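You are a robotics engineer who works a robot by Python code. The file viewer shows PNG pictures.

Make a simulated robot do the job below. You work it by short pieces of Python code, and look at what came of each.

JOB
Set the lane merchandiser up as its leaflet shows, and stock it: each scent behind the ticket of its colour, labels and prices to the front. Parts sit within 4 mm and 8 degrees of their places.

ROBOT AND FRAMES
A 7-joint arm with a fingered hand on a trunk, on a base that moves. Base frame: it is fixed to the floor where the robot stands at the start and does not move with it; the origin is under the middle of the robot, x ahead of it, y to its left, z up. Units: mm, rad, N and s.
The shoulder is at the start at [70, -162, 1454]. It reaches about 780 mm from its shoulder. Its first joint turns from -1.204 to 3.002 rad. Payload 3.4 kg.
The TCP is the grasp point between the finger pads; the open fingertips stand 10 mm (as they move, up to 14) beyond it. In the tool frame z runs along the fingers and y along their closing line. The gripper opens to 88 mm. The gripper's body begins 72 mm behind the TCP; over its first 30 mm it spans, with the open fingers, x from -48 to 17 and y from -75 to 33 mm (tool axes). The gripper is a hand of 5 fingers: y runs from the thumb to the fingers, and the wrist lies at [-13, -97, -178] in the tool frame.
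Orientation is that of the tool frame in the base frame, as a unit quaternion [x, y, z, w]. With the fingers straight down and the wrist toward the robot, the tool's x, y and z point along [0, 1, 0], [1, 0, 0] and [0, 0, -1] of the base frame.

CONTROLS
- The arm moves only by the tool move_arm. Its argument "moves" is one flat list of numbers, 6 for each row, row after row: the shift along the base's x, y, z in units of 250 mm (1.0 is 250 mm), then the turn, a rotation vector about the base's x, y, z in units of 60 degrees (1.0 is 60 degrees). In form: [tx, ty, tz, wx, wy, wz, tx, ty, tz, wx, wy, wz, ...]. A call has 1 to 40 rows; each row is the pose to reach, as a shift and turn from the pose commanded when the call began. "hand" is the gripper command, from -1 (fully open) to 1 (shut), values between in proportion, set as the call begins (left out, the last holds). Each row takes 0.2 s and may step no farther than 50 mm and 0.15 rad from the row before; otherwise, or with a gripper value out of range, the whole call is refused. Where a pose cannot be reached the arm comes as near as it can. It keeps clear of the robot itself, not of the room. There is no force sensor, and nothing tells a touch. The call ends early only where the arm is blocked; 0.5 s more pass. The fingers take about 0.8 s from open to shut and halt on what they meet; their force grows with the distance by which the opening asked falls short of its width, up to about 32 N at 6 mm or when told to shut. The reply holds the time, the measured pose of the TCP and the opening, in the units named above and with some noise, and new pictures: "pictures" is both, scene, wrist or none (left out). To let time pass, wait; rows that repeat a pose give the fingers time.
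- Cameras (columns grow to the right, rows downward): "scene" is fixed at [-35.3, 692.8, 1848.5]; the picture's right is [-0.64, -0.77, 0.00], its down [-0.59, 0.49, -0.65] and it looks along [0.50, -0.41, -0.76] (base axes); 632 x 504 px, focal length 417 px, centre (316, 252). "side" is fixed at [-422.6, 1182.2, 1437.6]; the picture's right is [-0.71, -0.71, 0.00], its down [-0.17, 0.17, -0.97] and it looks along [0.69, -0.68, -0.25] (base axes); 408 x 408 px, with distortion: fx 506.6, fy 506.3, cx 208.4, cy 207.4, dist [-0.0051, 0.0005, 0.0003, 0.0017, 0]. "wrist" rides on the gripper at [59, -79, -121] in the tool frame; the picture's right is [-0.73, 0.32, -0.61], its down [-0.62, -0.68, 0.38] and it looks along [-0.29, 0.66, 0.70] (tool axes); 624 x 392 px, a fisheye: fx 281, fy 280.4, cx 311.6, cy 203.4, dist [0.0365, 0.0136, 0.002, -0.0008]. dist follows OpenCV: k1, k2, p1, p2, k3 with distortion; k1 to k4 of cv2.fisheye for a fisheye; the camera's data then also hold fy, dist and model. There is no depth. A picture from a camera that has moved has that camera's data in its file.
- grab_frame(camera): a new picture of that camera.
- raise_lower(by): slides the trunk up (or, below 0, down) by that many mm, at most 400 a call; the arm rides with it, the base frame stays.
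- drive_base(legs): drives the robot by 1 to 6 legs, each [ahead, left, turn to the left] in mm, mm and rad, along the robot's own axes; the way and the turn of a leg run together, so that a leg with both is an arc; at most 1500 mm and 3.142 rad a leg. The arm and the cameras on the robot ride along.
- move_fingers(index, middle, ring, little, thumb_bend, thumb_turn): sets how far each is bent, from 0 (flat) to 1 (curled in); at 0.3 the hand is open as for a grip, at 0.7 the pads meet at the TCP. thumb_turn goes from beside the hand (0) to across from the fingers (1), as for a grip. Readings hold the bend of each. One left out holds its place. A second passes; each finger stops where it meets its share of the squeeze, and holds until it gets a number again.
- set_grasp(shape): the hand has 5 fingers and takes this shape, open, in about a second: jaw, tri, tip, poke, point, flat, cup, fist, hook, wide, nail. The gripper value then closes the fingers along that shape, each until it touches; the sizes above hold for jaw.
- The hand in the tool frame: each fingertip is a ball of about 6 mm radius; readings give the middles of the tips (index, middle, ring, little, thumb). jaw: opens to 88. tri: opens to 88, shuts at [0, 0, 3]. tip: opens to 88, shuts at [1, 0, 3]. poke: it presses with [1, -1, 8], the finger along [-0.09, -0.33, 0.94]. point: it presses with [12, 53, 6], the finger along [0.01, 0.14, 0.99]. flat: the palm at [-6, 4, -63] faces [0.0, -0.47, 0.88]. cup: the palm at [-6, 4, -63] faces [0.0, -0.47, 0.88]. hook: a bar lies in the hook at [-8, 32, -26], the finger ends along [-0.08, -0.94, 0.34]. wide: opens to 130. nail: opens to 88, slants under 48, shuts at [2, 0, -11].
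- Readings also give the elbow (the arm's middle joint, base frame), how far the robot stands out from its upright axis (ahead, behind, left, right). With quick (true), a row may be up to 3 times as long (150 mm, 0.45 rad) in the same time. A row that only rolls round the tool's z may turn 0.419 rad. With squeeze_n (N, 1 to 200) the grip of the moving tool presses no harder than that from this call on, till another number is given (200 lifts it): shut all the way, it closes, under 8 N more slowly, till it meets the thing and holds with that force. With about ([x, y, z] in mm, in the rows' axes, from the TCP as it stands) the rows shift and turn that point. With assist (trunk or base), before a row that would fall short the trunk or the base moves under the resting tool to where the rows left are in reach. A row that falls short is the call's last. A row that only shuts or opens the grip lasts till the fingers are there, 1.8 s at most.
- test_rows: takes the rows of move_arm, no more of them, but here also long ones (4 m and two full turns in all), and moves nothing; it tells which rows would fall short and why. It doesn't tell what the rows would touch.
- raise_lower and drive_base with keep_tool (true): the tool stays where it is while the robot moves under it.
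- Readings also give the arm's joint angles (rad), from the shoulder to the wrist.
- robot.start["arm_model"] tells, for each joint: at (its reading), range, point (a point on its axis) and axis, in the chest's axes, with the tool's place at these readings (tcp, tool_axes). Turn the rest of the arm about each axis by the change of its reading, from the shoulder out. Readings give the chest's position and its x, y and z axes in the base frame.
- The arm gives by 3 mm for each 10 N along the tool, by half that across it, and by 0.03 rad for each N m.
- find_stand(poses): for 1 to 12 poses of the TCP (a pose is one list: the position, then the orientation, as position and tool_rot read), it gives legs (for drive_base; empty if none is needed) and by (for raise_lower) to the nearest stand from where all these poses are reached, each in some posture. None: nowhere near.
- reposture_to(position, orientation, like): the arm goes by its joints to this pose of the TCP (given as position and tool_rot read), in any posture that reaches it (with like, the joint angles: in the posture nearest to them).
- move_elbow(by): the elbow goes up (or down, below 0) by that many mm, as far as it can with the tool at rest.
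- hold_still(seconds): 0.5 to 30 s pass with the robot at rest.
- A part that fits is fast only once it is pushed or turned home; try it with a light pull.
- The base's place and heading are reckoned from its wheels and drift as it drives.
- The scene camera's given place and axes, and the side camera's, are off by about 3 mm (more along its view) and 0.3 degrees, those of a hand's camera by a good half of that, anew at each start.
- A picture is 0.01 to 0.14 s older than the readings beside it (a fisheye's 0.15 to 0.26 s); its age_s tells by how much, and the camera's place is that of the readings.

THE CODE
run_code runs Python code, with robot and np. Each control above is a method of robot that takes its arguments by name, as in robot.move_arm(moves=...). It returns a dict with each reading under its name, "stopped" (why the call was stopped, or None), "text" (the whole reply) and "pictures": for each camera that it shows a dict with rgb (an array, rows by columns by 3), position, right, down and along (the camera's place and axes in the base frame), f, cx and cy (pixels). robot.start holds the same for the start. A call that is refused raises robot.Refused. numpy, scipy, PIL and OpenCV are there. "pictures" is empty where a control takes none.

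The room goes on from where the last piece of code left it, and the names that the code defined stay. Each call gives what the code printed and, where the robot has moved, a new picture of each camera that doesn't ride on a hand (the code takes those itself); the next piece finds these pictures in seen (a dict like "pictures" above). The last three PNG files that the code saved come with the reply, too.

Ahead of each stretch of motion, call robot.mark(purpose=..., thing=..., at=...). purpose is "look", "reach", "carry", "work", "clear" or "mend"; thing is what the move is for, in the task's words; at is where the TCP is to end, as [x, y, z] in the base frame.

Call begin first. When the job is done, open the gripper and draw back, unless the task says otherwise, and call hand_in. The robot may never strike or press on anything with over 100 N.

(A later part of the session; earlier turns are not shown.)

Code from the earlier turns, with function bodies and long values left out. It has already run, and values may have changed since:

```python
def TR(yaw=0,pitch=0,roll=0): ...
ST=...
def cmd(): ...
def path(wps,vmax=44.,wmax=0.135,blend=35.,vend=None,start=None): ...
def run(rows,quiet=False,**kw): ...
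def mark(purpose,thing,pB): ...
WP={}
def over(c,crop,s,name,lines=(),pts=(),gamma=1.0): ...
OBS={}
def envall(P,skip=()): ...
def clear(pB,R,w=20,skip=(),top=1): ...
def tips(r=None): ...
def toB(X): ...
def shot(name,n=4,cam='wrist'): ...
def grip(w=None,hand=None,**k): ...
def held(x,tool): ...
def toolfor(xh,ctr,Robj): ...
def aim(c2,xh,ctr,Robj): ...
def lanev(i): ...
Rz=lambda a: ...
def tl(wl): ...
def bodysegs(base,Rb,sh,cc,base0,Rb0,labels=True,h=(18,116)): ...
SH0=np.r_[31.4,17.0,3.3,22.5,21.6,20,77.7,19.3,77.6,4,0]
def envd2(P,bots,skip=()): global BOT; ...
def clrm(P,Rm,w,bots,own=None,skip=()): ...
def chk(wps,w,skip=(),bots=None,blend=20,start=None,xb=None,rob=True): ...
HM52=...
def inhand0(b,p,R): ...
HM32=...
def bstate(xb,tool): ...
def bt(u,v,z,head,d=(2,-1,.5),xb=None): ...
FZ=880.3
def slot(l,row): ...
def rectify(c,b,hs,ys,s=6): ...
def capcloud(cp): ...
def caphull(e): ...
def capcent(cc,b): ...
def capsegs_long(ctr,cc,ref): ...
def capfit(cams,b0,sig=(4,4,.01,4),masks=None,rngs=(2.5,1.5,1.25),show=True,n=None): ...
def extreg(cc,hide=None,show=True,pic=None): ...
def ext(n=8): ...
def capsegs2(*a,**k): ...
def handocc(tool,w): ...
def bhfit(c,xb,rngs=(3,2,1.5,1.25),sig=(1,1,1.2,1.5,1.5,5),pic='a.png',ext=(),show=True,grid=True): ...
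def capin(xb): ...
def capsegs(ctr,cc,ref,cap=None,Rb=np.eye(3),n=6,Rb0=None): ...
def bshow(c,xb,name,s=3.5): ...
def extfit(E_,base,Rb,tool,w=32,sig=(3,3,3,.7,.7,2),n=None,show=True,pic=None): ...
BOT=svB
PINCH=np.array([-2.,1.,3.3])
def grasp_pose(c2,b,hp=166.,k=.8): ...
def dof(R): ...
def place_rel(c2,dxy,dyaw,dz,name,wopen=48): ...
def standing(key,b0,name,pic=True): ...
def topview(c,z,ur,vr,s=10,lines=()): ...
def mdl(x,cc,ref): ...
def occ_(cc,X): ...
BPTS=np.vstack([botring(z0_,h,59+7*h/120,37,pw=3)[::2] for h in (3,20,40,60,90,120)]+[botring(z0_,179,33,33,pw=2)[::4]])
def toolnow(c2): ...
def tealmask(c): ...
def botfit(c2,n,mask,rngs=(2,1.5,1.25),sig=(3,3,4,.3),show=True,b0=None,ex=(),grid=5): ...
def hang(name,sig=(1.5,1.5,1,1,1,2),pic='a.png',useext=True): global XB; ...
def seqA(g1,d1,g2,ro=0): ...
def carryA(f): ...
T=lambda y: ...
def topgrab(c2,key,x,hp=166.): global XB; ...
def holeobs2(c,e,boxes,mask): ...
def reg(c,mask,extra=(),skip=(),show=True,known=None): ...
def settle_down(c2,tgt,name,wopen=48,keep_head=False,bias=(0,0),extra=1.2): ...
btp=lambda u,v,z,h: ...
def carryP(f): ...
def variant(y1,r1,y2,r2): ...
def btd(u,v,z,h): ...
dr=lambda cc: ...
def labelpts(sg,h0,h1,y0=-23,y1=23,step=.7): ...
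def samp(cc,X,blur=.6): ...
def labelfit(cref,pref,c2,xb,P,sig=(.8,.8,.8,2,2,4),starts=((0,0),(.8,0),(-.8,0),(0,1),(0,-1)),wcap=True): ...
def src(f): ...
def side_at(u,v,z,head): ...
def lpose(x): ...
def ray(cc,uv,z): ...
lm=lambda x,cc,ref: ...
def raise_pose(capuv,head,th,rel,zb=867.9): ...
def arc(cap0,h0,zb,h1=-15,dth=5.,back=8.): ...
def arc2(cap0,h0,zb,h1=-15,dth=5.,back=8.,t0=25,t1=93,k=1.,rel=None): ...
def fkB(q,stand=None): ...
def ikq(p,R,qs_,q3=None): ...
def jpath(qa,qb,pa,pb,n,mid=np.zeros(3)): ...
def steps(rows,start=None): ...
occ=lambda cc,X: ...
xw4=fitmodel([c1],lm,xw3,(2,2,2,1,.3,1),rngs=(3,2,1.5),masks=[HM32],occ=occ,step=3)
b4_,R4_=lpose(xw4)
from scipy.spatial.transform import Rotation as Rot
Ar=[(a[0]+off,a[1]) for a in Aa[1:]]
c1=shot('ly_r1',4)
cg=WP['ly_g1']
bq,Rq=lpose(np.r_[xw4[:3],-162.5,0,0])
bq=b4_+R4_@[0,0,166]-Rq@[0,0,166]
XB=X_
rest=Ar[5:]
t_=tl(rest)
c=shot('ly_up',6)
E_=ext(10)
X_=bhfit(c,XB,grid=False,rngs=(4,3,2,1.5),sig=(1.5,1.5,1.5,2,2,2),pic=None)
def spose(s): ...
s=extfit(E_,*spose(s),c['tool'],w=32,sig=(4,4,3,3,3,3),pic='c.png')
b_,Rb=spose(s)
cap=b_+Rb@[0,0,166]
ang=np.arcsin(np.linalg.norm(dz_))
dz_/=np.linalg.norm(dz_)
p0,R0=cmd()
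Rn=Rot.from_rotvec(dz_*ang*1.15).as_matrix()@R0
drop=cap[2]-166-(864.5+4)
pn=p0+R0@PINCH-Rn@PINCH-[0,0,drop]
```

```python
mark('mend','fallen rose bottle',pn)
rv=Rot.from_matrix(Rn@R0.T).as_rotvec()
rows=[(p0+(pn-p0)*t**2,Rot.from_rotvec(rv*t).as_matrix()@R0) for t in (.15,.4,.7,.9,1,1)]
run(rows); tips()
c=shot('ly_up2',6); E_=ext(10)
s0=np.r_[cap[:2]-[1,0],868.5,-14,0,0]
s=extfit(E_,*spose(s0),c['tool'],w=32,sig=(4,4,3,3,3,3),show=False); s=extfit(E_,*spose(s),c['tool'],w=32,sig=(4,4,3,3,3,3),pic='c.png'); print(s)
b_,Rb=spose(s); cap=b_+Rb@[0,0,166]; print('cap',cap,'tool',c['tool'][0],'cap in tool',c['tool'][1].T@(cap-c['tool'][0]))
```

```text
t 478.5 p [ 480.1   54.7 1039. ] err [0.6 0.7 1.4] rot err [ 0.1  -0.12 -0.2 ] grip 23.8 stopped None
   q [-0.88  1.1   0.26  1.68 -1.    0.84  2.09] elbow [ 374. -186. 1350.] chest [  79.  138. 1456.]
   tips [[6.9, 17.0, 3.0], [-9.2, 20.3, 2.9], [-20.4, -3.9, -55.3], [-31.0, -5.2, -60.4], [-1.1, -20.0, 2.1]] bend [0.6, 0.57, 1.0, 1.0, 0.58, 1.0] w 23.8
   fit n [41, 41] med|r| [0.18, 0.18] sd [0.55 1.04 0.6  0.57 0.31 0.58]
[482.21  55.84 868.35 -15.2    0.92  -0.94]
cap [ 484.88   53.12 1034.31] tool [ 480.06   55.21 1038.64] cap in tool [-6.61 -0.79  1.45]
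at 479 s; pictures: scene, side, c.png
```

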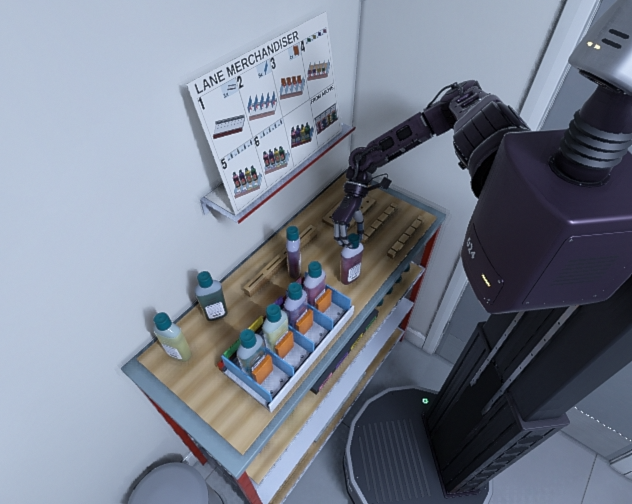

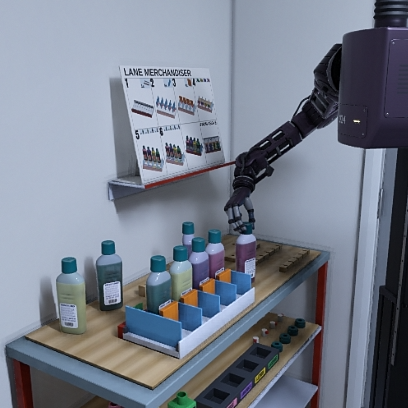

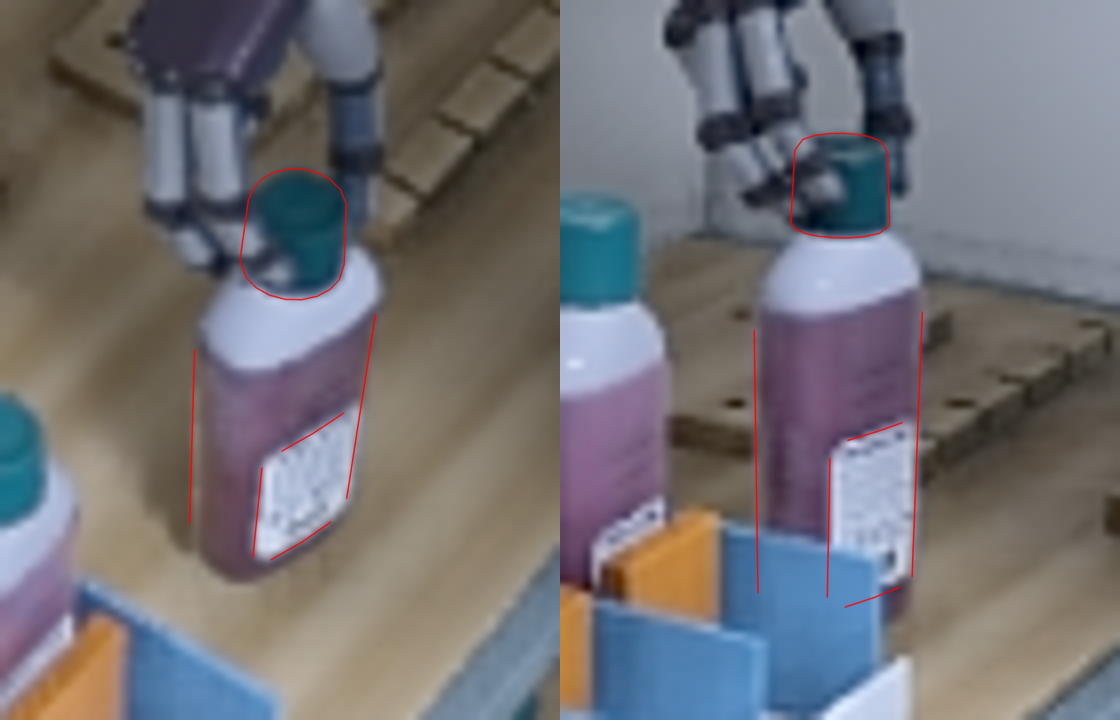

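```python
p0,R0=cmd()
mark('mend','fallen rose bottle',p0-[0,0,5])
run([(p0+[-.7,.4,-2.2],R0),(p0+[-1.2,.7,-4.2],R0),(p0+[-1.4,.8,-5.4],R0)])
grip(50)
c=shot('pk_st',6); E_=ext(10)
s=extfit(E_,*spose(np.r_[483,55,864.5,-15,0,0]),c['tool'],w=50,sig=(3,3,.3,.01,.01,3),pic='c.png'); print(s)
BOT['pinkB']=np.r_[s[:2],s[3],864.5]
c2=reg(c,HM52,known=('b0',))
x,L=botfit(c2,'pinkB',HM52,ex=E_); print(x)
over(c2,(140,120,420,392),4,'a.png',lines=L,gamma=.8)
bots={k:v for k,v in BOT.items() if k!='pinkB'}
for ry,rr in [(65,0),(70,0),(75,0),(80,0),(90,0),(80,8),(90,8)]:
    Rg=TR(ry+x[2],0,rr); pg=np.r_[x[:2],864.5+166]-Rg@PINCH; Rp=TR(ry,0,rr); pp=np.r_[537.2,194.6,FZ+166]-Rp@PINCH
    print((ry,rr),envd2 and min(clrm(pp[None],Rp[None],44,bots)).round(1),tl([(pg,Rg),(pg+[0,0,60],Rg),(pp+[0,-60,85],Rp),(pp+[4,0,80],Rp),(pp,Rp)])[:130])
```

```text
t 479.3 p [ 477.6   55.2 1033.1] err [-0.5  0.4  0.9] rot err [ 0.01  0.02 -0.17] grip 23.8 stopped None
   q [-0.87  1.1   0.23  1.67 -1.    0.83  2.08] elbow [ 372. -183. 1350.] chest [  79.  138. 1456.]
   tips [[7.8, 30.9, 3.4], [-6.6, 31.8, 2.9], [-21.2, -5.6, -47.8], [-30.2, -7.5, -53.2], [0.1, -32.5, 2.0]] bend [0.47, 0.47, 0.96, 0.97, 0.49, 1.0] w 49.3
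   fit n [48, 47] med|r| [0.14, 0.21] sd [0.27 0.47 0.26 0.01 0.01 0.56]
[480.84  54.57 864.44 -15.14   0.    -0.  ]
   fit n [67] med|r| [0.19] sd [0.74 0.3  0.42 0.06 0.11 0.16]
   holes 0 start [ 1.97 -0.03 -2.06] tray off by [ 1.48 -0.55  0.14 -0.01 -0.05  0.  ] tool-cmd [-2.3  -0.21  0.46]
   fit n [27, 37, 38] med|r| [0.47, 0.22, 0.26] sd [0.   0.18 0.52 0.19]
[480.65  53.9  -16.29 864.3 ]
(65, 0) 11.1 every row is in reach
(70, 0) 13.5 every row is in reach
(75, 0) 15.8 every row is in reach
(80, 0) 18.0 every row is in reach
(90, 0) 15.5 every row is in reach
(80, 8) 19.5 every row is in reach
(90, 8) 16.2 every row is in reach
at 481 s; pictures: scene, side, c.png, a.png
```

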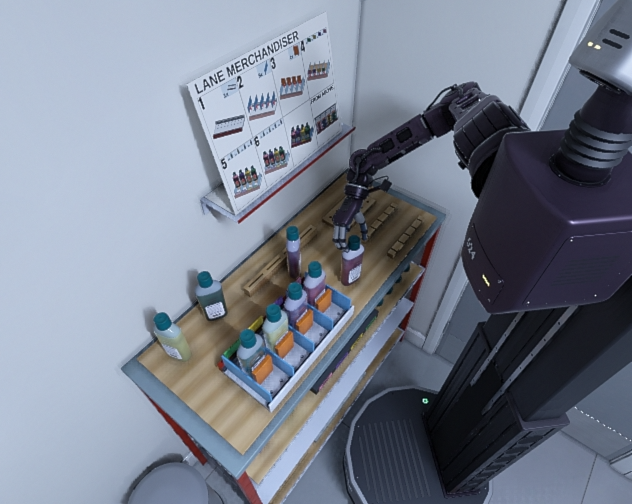

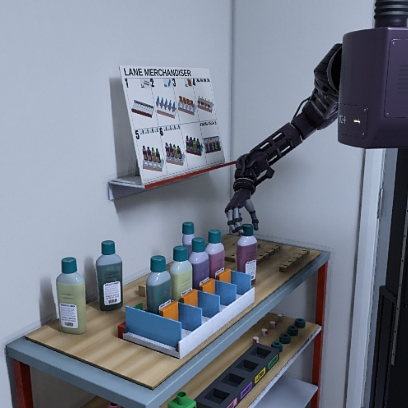

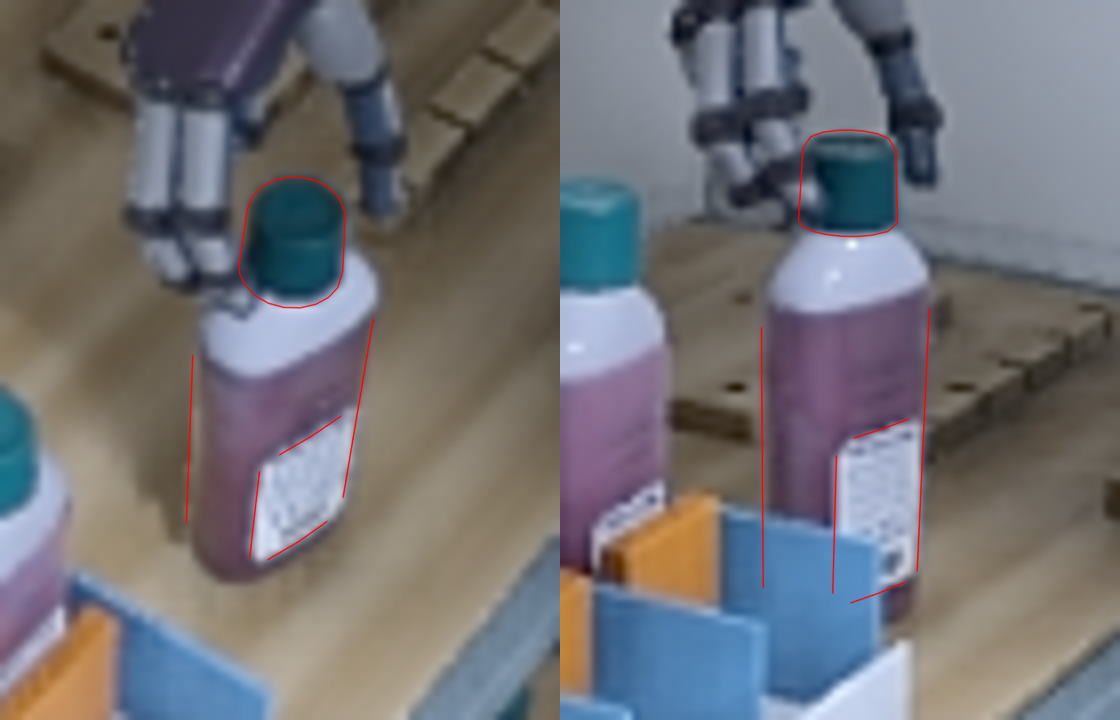

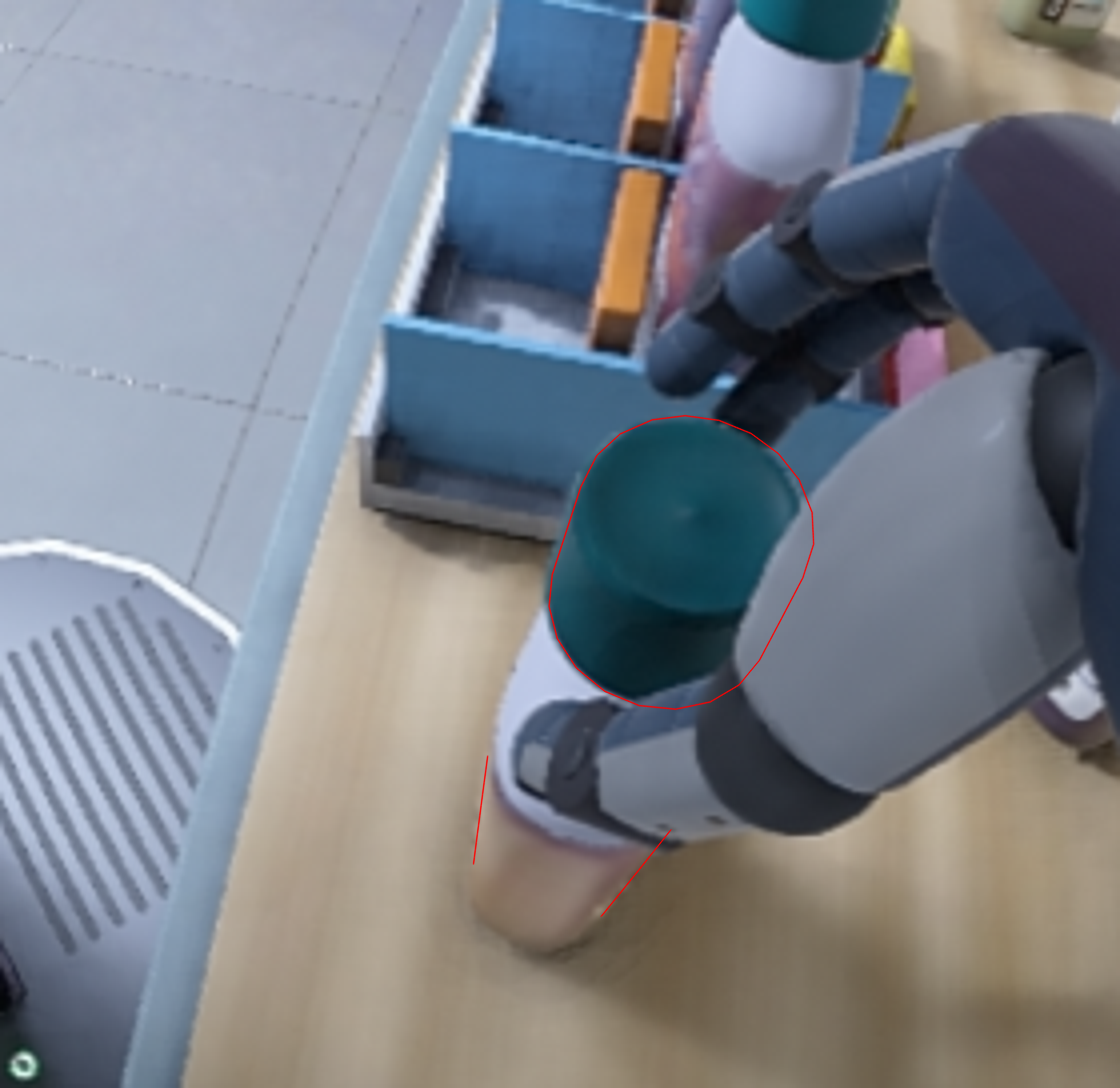

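```python
xk=np.array([480.7,54.1,-15.5,864.5]); BOT['pinkB']=xk
Rg=TR(80+xk[2],0,0); dC=c2['cmd'][0]-c2['tool'][0]
pg=np.r_[xk[:2],864.5+165.5]-Rg@PINCH+dC
p0,R0=cmd(); print(p0,pg)
rows=chk([(pg,Rg,30)],50,blend=2)
print([clear(p-dC,R,50) for p,R in rows])
mark('mend','fallen rose bottle',pg)
run(rows+[rows[-1]])
c=shot('pk_rg',6); c2=reg(c,HM52,known=('b0',))
x,L=botfit(c2,'pinkB',HM52,ex=E_); print(x,'cap in tool',capin(inhand0(np.r_[x[:3],864.5],*c2['tool'])))
over(c2,(120,60,420,360),3.5,'a.png',lines=L,gamma=.8)
```

```text
[ 478.13   54.84 1032.17] [ 480.77   54.27 1032.84]
rows 7 hand (5.0, 'pinkB') at row 0, ik 0.31 at row 3 forearm axis (126, 'shelf') | every row is in reach
[(3.0, 'pinkB'), (3.5, 'pinkB'), (4.3, 'pinkB'), (4.7, 'pinkB'), (5.4, 'pinkB'), (6.1, 'pinkB'), (6.3, 'pinkB')]
t 482.6 p [ 482.1   54.4 1033.4] err [1.3 0.2 0.5] rot err [ 0.18 -0.18 -0.03] grip 49.3 stopped None
   q [-1.03  0.8   0.44  2.08 -2.03  0.58  2.71] elbow [ 283. -204. 1325.] chest [  78.  139. 1454.]
   fit n [101] med|r| [0.14] sd [0.5  0.26 0.32 0.05 0.07 0.11]
   holes 1 start [ 2.08 -0.49 -1.  ] tray off by [ 3.    1.13  0.49 -0.27 -0.34  0.16] tool-cmd [-3.9  -0.17  0.78]
   fit n [68, 37, 35] med|r| [0.19, 0.41, 0.27] sd [0.09 0.08 0.22 0.2 ]
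[480.17  53.57 -15.45 864.05] cap in tool [-3.2  0.9  3.1]
at 483 s; pictures: scene, side, a.png
```

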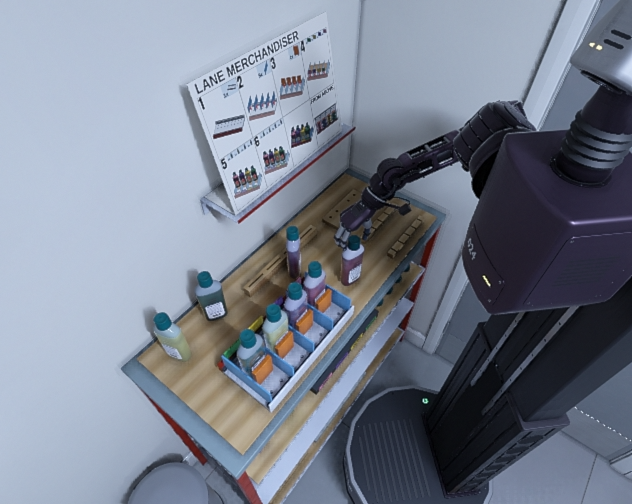

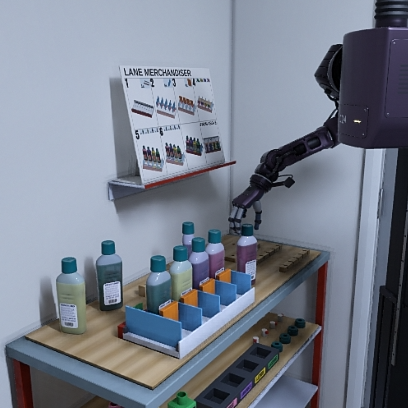

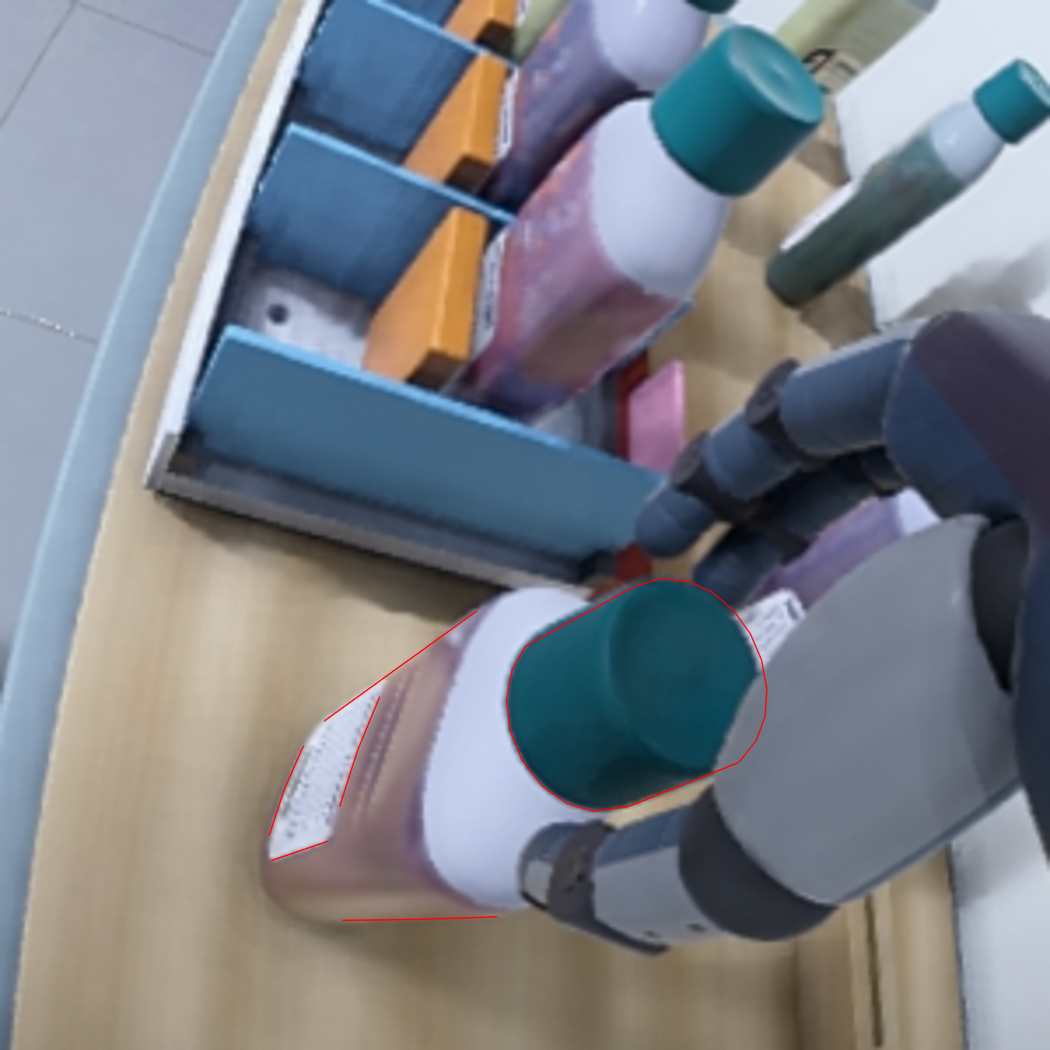

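```python
bK=np.r_[x[:3],864.5]; XB=inhand0(bK,*c2['tool']); cK=c2; BOT.pop('pinkB'); dC=c2['cmd'][0]-c2['tool'][0]
mark('reach','front rose bottle',cmd()[0])
grip(hand=1,squeeze_n=22)
p0,R0=cmd(); d_=(3.2,-.3,-.3)
wp=[(p0+[0,0,6],R0,6),(p0+[2,1,30],R0,18),bt(512,70,940,-8,d_),bt(547,112,966,0,d_),bt(546,194.6,966,0,d_),bt(543,194.6,935,0,d_)+(20,),bt(542,194.6,905,0,d_)+(12,)]
rows=chk(wp,32,xb=XB,blend=14)
for r_ in rows:
    b_,Rb=held(XB,(r_[0]-d_,r_[1])); d=envall(b_+BPTS@Rb.T,('bench',)); print(b_.round(),min((round(float(v.min()),1),k) for k,v in d.items()))
```

```text
tips [[7.4, 18.1, 3.0], [-8.8, 17.7, 3.0], [-20.4, -6.0, -51.2], [-30.0, -5.2, -56.2], [0.1, -21.8, 2.5]] bend [0.59, 0.6, 0.99, 1.0, 0.56, 1.0] w 24.0
rows 13 hand (24.0, 'b0') at row 12, ik 0.31 at row 2 bottle (5.6, 'd0') at row 12 forearm axis (143, 'shelf') | every row is in reach
[482.  53. 870.] (68.2, 'd0')
[483.  54. 887.] (67.4, 'd0')
[489.  57. 903.] (64.9, 'd0')
[506.  67. 930.] (56.4, 'd0')
[530.  92. 954.] (33.2, 'd0')
[547. 127. 966.] (23.0, 'd0')
[546. 163. 966.] (11.6, 'b0')
[546. 187. 965.] (10.6, 'b0')
[545. 195. 953.] (9.4, 'b0')
[543. 195. 937.] (7.0, 'd0')
[543. 195. 925.] (6.5, 'd0')
[542. 195. 914.] (6.5, 'd0')
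[542. 195. 905.] (5.9, 'd0')
at 485 s; pictures: scene, side
```

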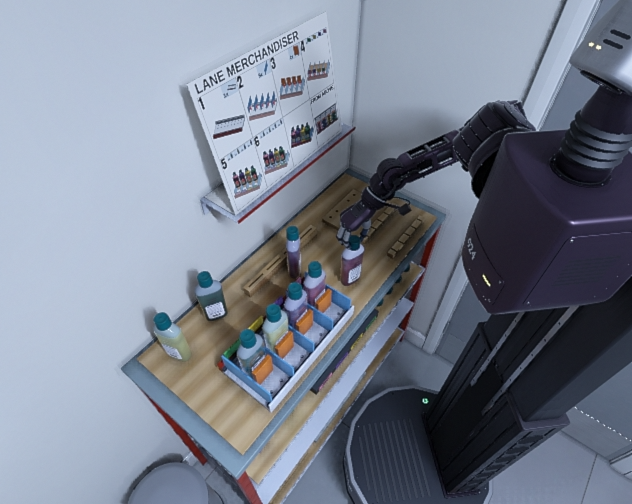

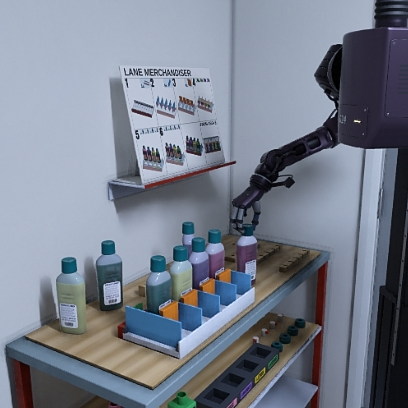

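```python
wp=wp[:3]+[bt(549,112,966,0,d_),bt(548,194.6,966,0,d_),bt(545,194.6,935,0,d_)+(20,),bt(543.5,194.6,905,0,d_)+(12,)]
rows=path(wp,blend=14)
mark('carry','front rose bottle',bt(537.2,194.6,FZ,0,d_)[0])
run(rows+[rows[-1]])
c2=hang('f0a')
```

```text
t 488.2 p [ 543.   195.1 1076. ] err [-0.4  1.2  2.1] rot err [ 0.12  0.04 -0.11] grip 22.7 stopped None
   q [-0.3   0.95  0.04  2.   -2.    0.94  2.77] elbow [ 398. -123. 1276.] chest [  77.  139. 1453.]
   as before [544.18 195.42 906.08  -0.22  -0.04  -0.37] 
   wrist     [541.64 195.02 905.27   0.15   0.31  -0.23] cap [ 542.5  194.4 1071.3] [-1.7  0.7  3.9] 
   with ext  [542.16 195.25 905.19   0.23   0.14  -0.29] tool-cmd [-2.6  0.   1.4]
at 488 s; pictures: scene, side, a.png, c.png
```

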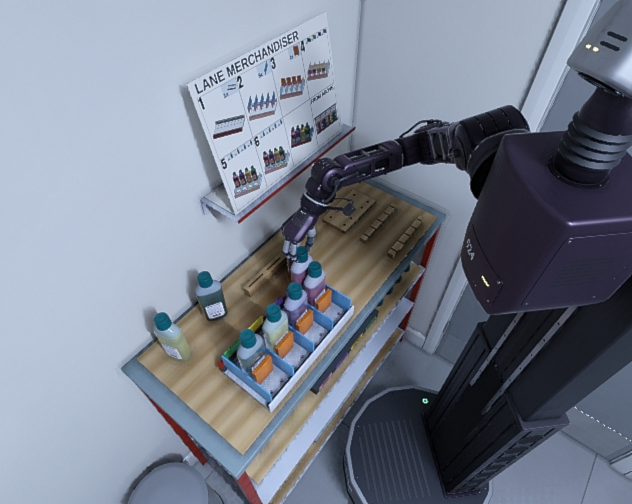

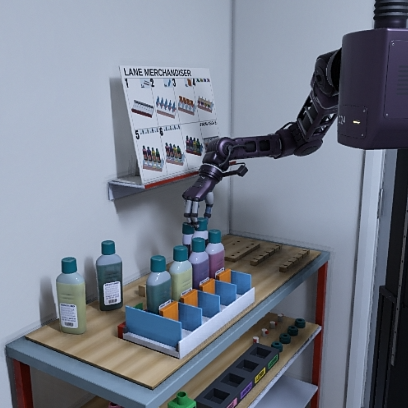

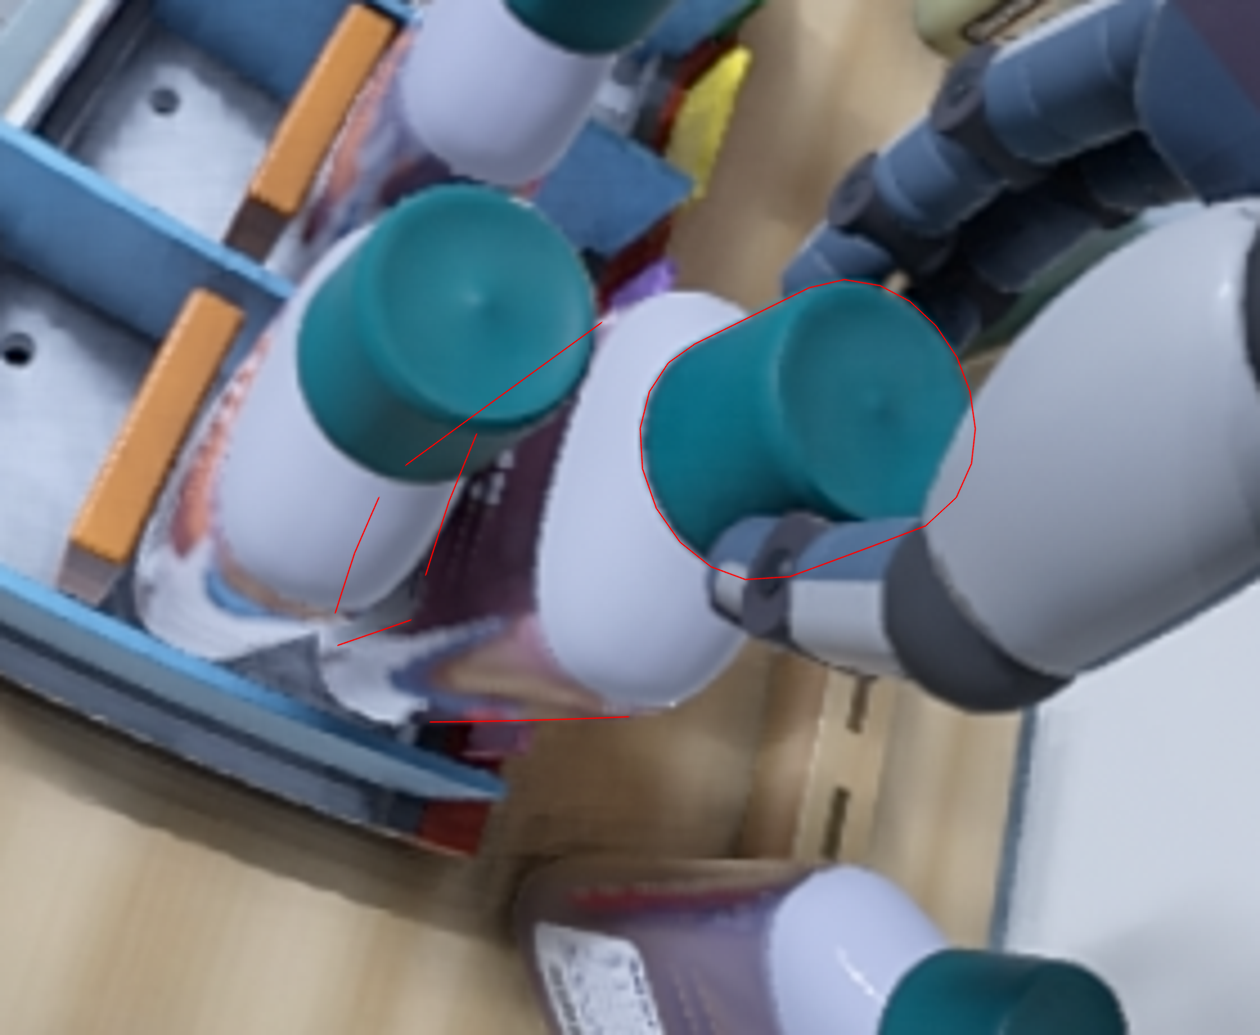

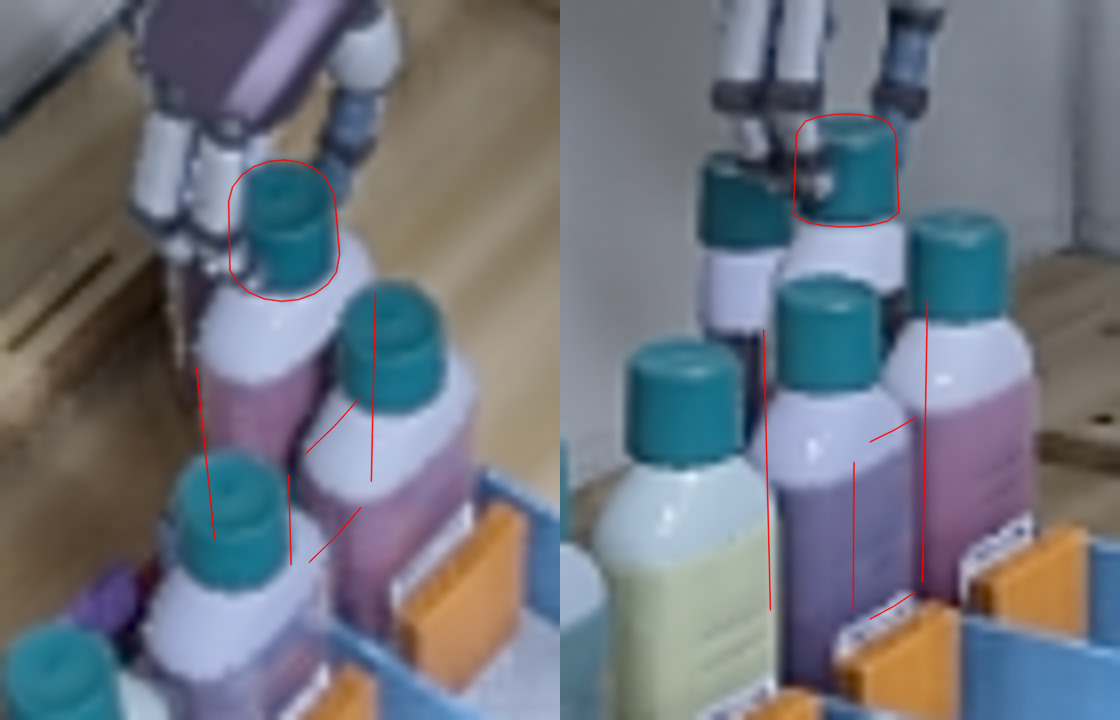

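```python
def front_down(c2,tgt,extra=1.0,keep_tilt=False):
    s=bstate(XB,c2['tool']); p0,R0=cmd()
    p,R=aim(c2,XB,[tgt[0],tgt[1],tgt[3]],Rz(tgt[2])); dz=p0[2]-p[2]
    goal=toB(ST['last']['position'])[:2]+(p-p0)[:2]; print('   correction',(p-p0).round(1),np.degrees(Rot.from_matrix(R@R0.T).as_rotvec()).round(1))
    r=run([(p0*.3+(p+[0,0,dz])*.7-[0,0,1.5],R),(p+[0,0,max(dz-4,20)],R)],quiet=True); e=goal-toB(r['position'])[:2]; print('   left over',e.round(1))
    if np.abs(e).max()>.7: p[:2]+=e*.9
    h=max(dz-4,20); run([(p+[0,0,z],R) for z in (h-2,h-6,h*.45,4.5,1.3,-extra)]); print('   left over',(goal-toB(ST['last']['position'])[:2]).round(1)); return p
pF=front_down(c2,np.array([537.0,194.8,0,FZ]))
c2=hang('f0b')
```

```text
correction [ -5.6   0.4 -24.9] [-0.3 -0.1 -0.2]
   left over [-0.7 -0.8]
t 490.5 p [ 535.7  195.  1051.4] err [-1.4  1.3  3.4] rot err [ 0.12 -0.11 -0.  ] grip 22.7 stopped None
   q [-0.3   0.9   0.    1.95 -2.05  0.91  2.74] elbow [ 387. -120. 1260.] chest [  79.  138. 1452.]
   left over [1.7 0.6]
   as before [536.69 193.52 880.82   0.23  -0.12   0.01] 
   wrist     [537.88 193.12 880.88   0.93  -0.46   0.15] cap [ 536.5  193.5 1046.9] [-2.   0.8  3.9] 
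   with ext  [538.45 193.23 880.59   1.61  -0.61   0.17] tool-cmd [-2.7 -0.5  2.9]
at 491 s; pictures: scene, side, a.png, c.png
```

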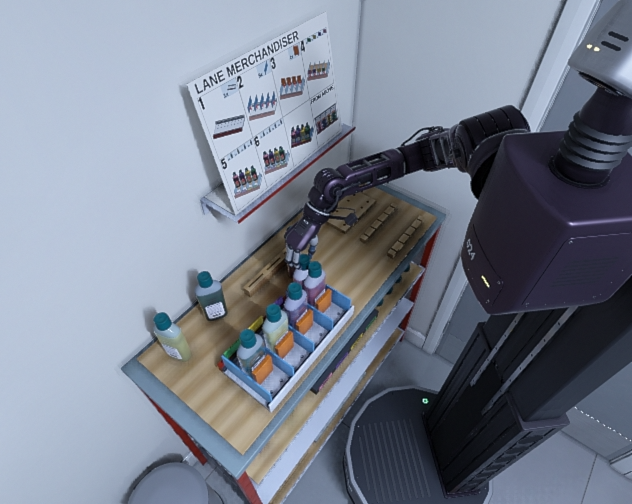

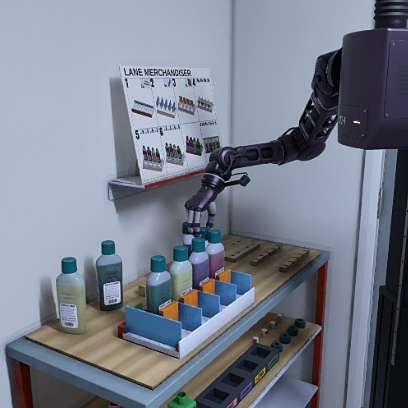

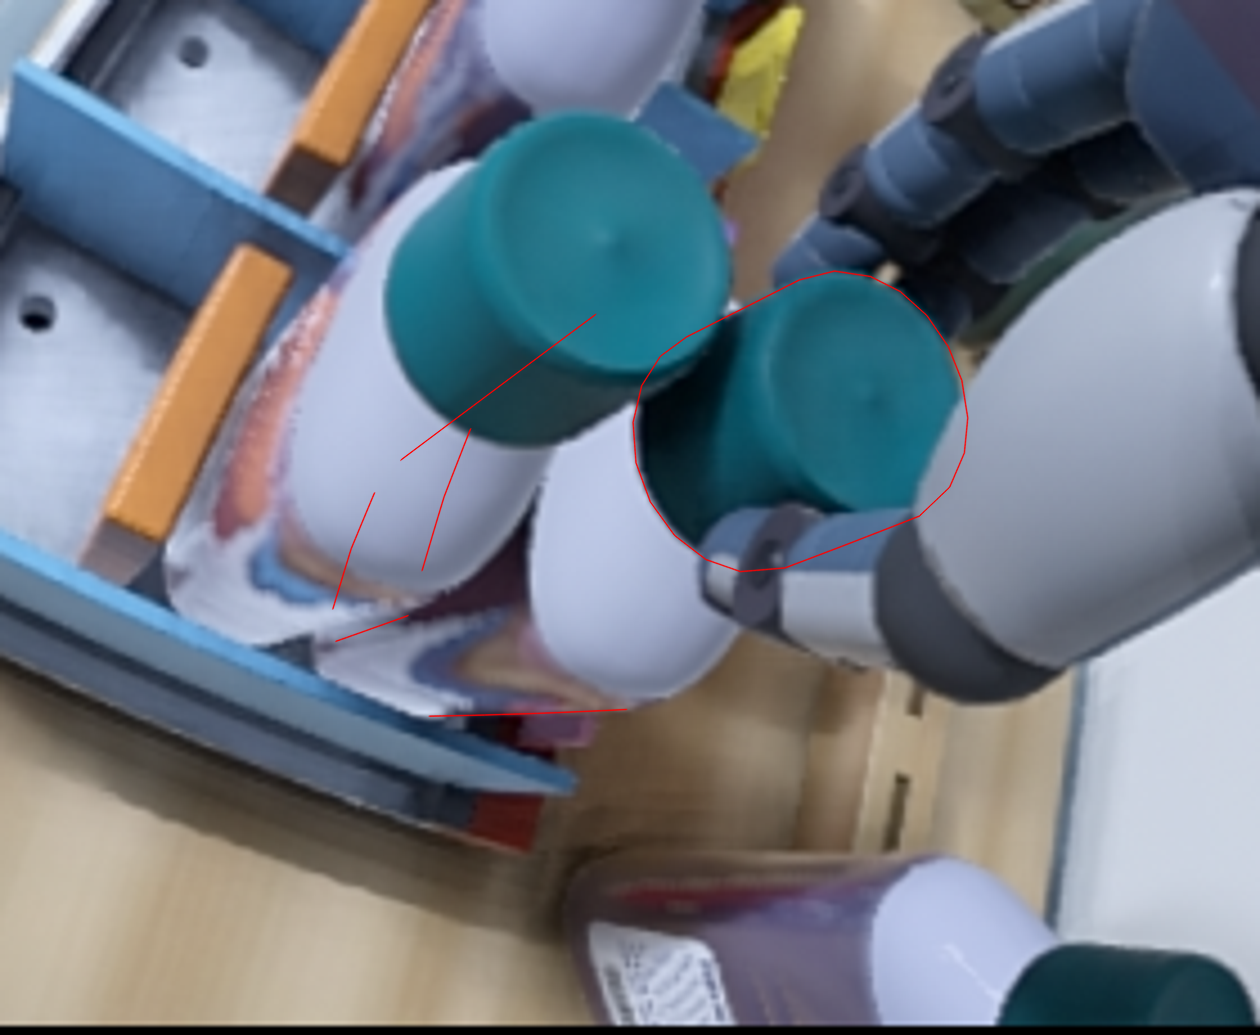

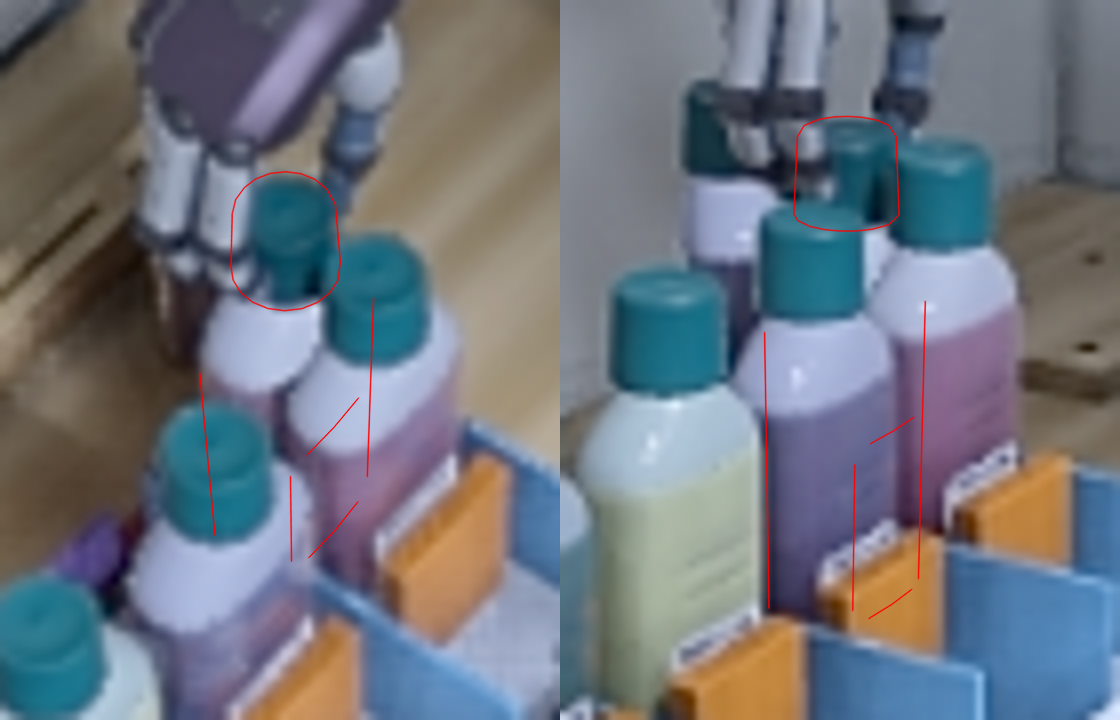

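```python
mark('clear','front rose bottle',cmd()[0]+[0,0,30]); grip(47)
c2=standing('f0',[537.2,193.5,0.5,FZ],'f0s')
for k in ('b0','b1'):
    x,L=botfit(c2,k,HM52|HM32,show=False,grid=2); print(k,x,BOT[k])
x,L=botfit(c2,'purpleB',HM52|HM32,show=False,grid=3); print('purpleB',x)
```

```text
tips [[8.0, 30.2, 2.7], [-7.0, 28.7, 3.7], [-20.9, -6.0, -48.2], [-31.1, -7.5, -52.6], [-0.2, -31.1, 3.1]] bend [0.48, 0.49, 0.96, 0.97, 0.48, 1.0] w 47.3
   joint [536.37 192.97   2.5  880.2 ] wrist [536.3  192.97   4.09 880.22] ext [536.66 193.63 880.17   2.25] tool-cmd [-2.72 -0.99  1.32]
b0 [499.85 195.02  -0.27 880.58] [499.3 195.2   0.4 880.3]
b1 [497.51 274.64   1.83 880.18] [498.1 273.8   2.  880.3]
purpleB [629.88 125.26  34.63 864.38]
at 492 s; pictures: scene, side, c.png, a.png
```

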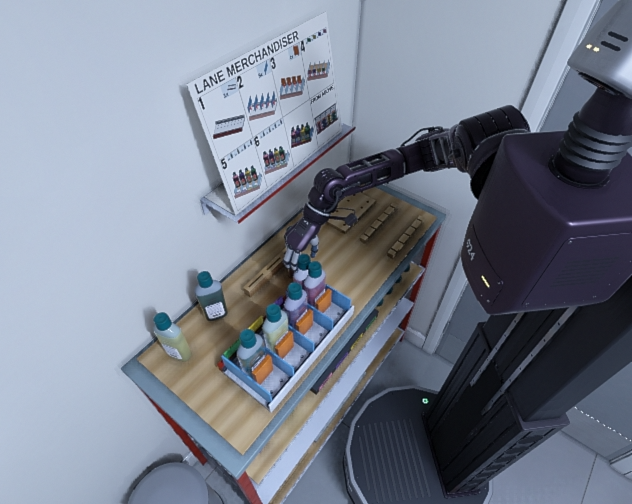

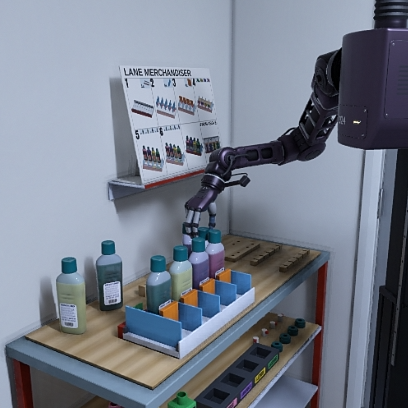

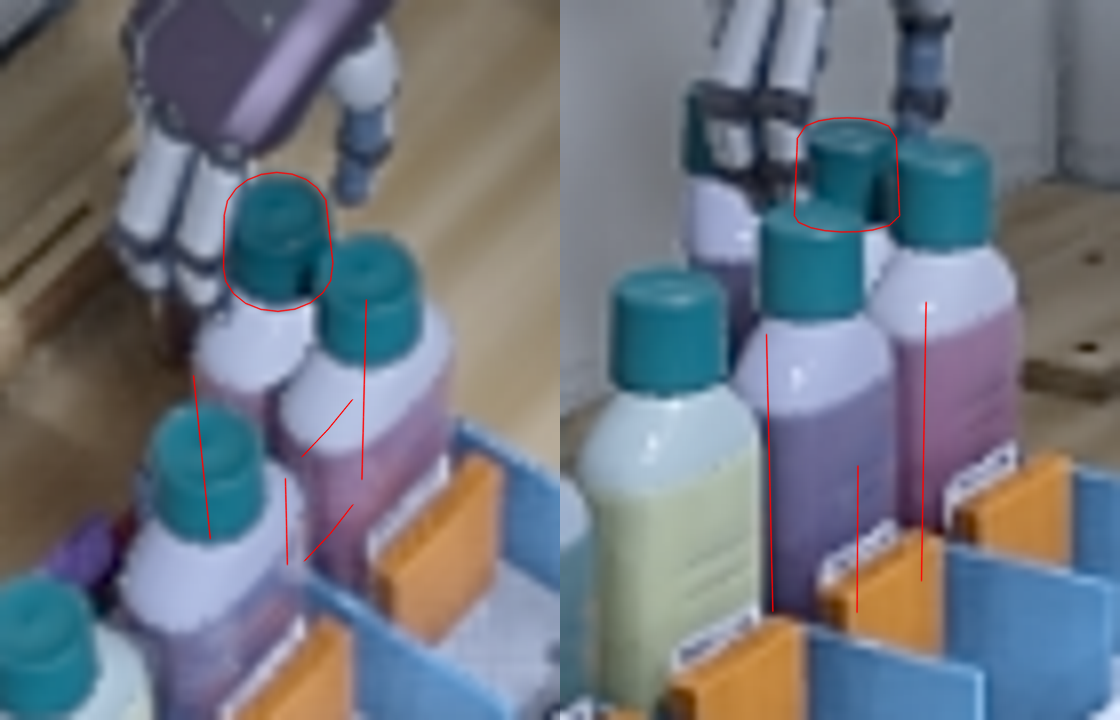

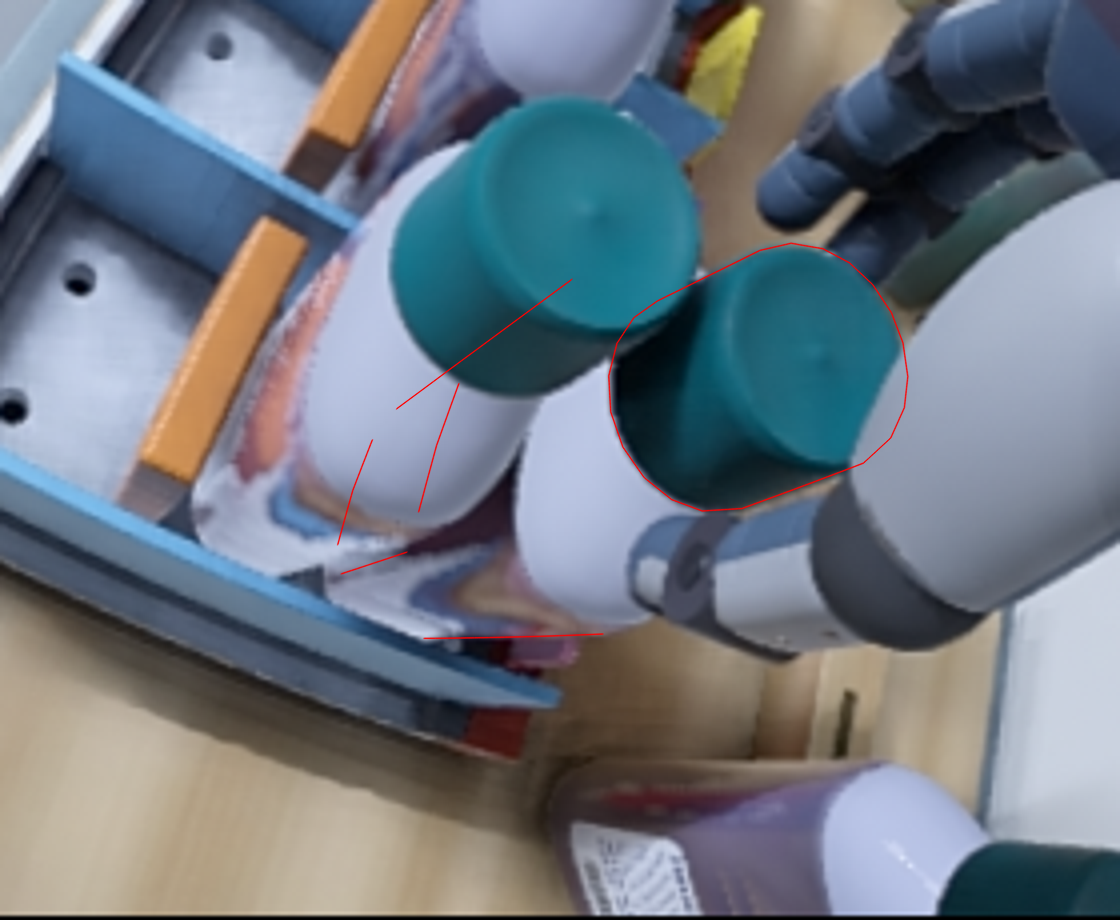

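```python
BOT['f0']=np.array([536.4,193.1,1.5,FZ]); BOT['purpleB']=np.array([629.9,125.3,34.6,864.5])
def xb_for(b,Rg,hp=166):
    pg=np.r_[b[:2],b[3]+hp]-Rg@PINCH; return pg,inhand0(b,pg,Rg)
b=BOT['purpleB']; bots={k:v for k,v in BOT.items() if k!='purpleB'}; v1=lanev(1)
p0,R0=cmd()
for g in [(115,0,0),(115,0,-10),(105,0,-10),(105,0,-20),(115,0,-20),(105,-5,-20),(100,0,-10),(110,0,-15),(120,0,-20)]:
    Rg=TR(*g); pg,xb=xb_for(b,Rg); T=lambda u,v,z,h:toolfor(xb,[u,v,z],Rz(h))
    wp=[T(629,126,890,34),T(606,135,935,15),T(592,175,966,0),T(588,v1-30,966,0),T(550,v1,966,0),T(544,v1,905,0)]
    print(g,'pick',clear(pg,Rg,50,skip=('purpleB',)),'hover',clear(pg+[0,0,28],Rg,50),'place',clrm(T(537.2,v1,FZ,0)[0][None],T(537.2,v1,FZ,0)[1][None],46,bots).round(1),end=' ')
    rows=chk(wp,32,bots=bots,start=(pg,Rg),xb=xb,blend=14)
    print('       ',tl([(p0+[0,0,30],R0),(pg+[0,0,30],Rg),(pg,Rg)]+rows[1::2]+[T(537.2,v1,FZ,0)])[:150])
```

```text
(115, 0, 0) pick (-43.7, 'leaflet') hover (-38.1, 'leaflet') place [19.6] rows 11 hand (-42.3, 'leaflet') at row 0, ik 0.24 at row 1 bottle (6.5, 'd1') at row 10
        every row is in reach
(115, 0, -10) pick (-25.9, 'shelf') hover (-18.4, 'shelf') place [16.3] rows 11 hand (-24.7, 'shelf') at row 0, ik 0.32 at row 1 bottle (6.5, 'd1') at row 10
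        every row is in reach
(105, 0, -10) pick (-13.4, 'shelf') hover (-9.6, 'shelf') place [11.7] rows 11 hand (-12.6, 'shelf') at row 0, ik 0.31 at row 8 bottle (6.5, 'd1') at row 10
        every row is in reach
(105, 0, -20) pick (10.1, 'shelf') hover (9.0, 'shelf') place [8.2] rows 11 hand (10.2, 'shelf') at row 0, ik 0.27 at row 8 bottle (6.5, 'd1') at row 10
        would fall short: row 9 (row 9: joint 5, 7 at its end (1 is at the shoulder); short by 11.0 mm and 0.017 rad; another posture of the arm reaches the l
(115, 0, -20) pick (-4.4, 'shelf') hover (-1.1, 'shelf') place [13.2] rows 11 hand (-2.8, 'shelf') at row 0, ik 0.30 at row 8 bottle (6.5, 'd1') at row 10
        every row is in reach
(105, -5, -20) pick (12.7, 'shelf') hover (10.2, 'purpleB') place [8.4] rows 11 hand (12.4, 'shelf') at row 0, ik 0.23 at row 7 bottle (6.5, 'd1') at row 10
        would fall short: row 7, 8 (row 7: joint 6, 7 at its end (1 is at the shoulder); short by 21.0 mm and 0.0 rad; another posture of the arm reaches the 
(100, 0, -10) pick (-7.0, 'shelf') hover (-5.5, 'shelf') place [9.3] rows 11 hand (-6.3, 'shelf') at row 0, ik 0.29 at row 7 bottle (6.5, 'd1') at row 10
        would fall short: row 7 (row 7: joint 6, 7 at its end (1 is at the shoulder); short by 11.0 mm and 0.0 rad; another posture of the arm reaches the las
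(110, 0, -15) pick (-7.8, 'shelf') hover (-4.8, 'shelf') place [12.4] rows 11 hand (-7.3, 'shelf') at row 0, ik 0.32 at row 8 bottle (6.5, 'd1') at row 10
        every row is in reach
(120, 0, -20) pick (-11.4, 'shelf') hover (-6.8, 'shelf') place [13.8] rows 11 hand (-9.9, 'shelf') at row 0, ik 0.32 at row 8 bottle (6.5, 'd1') at row 10
        every row is in reach
at 492 s; pictures: scene, side
```

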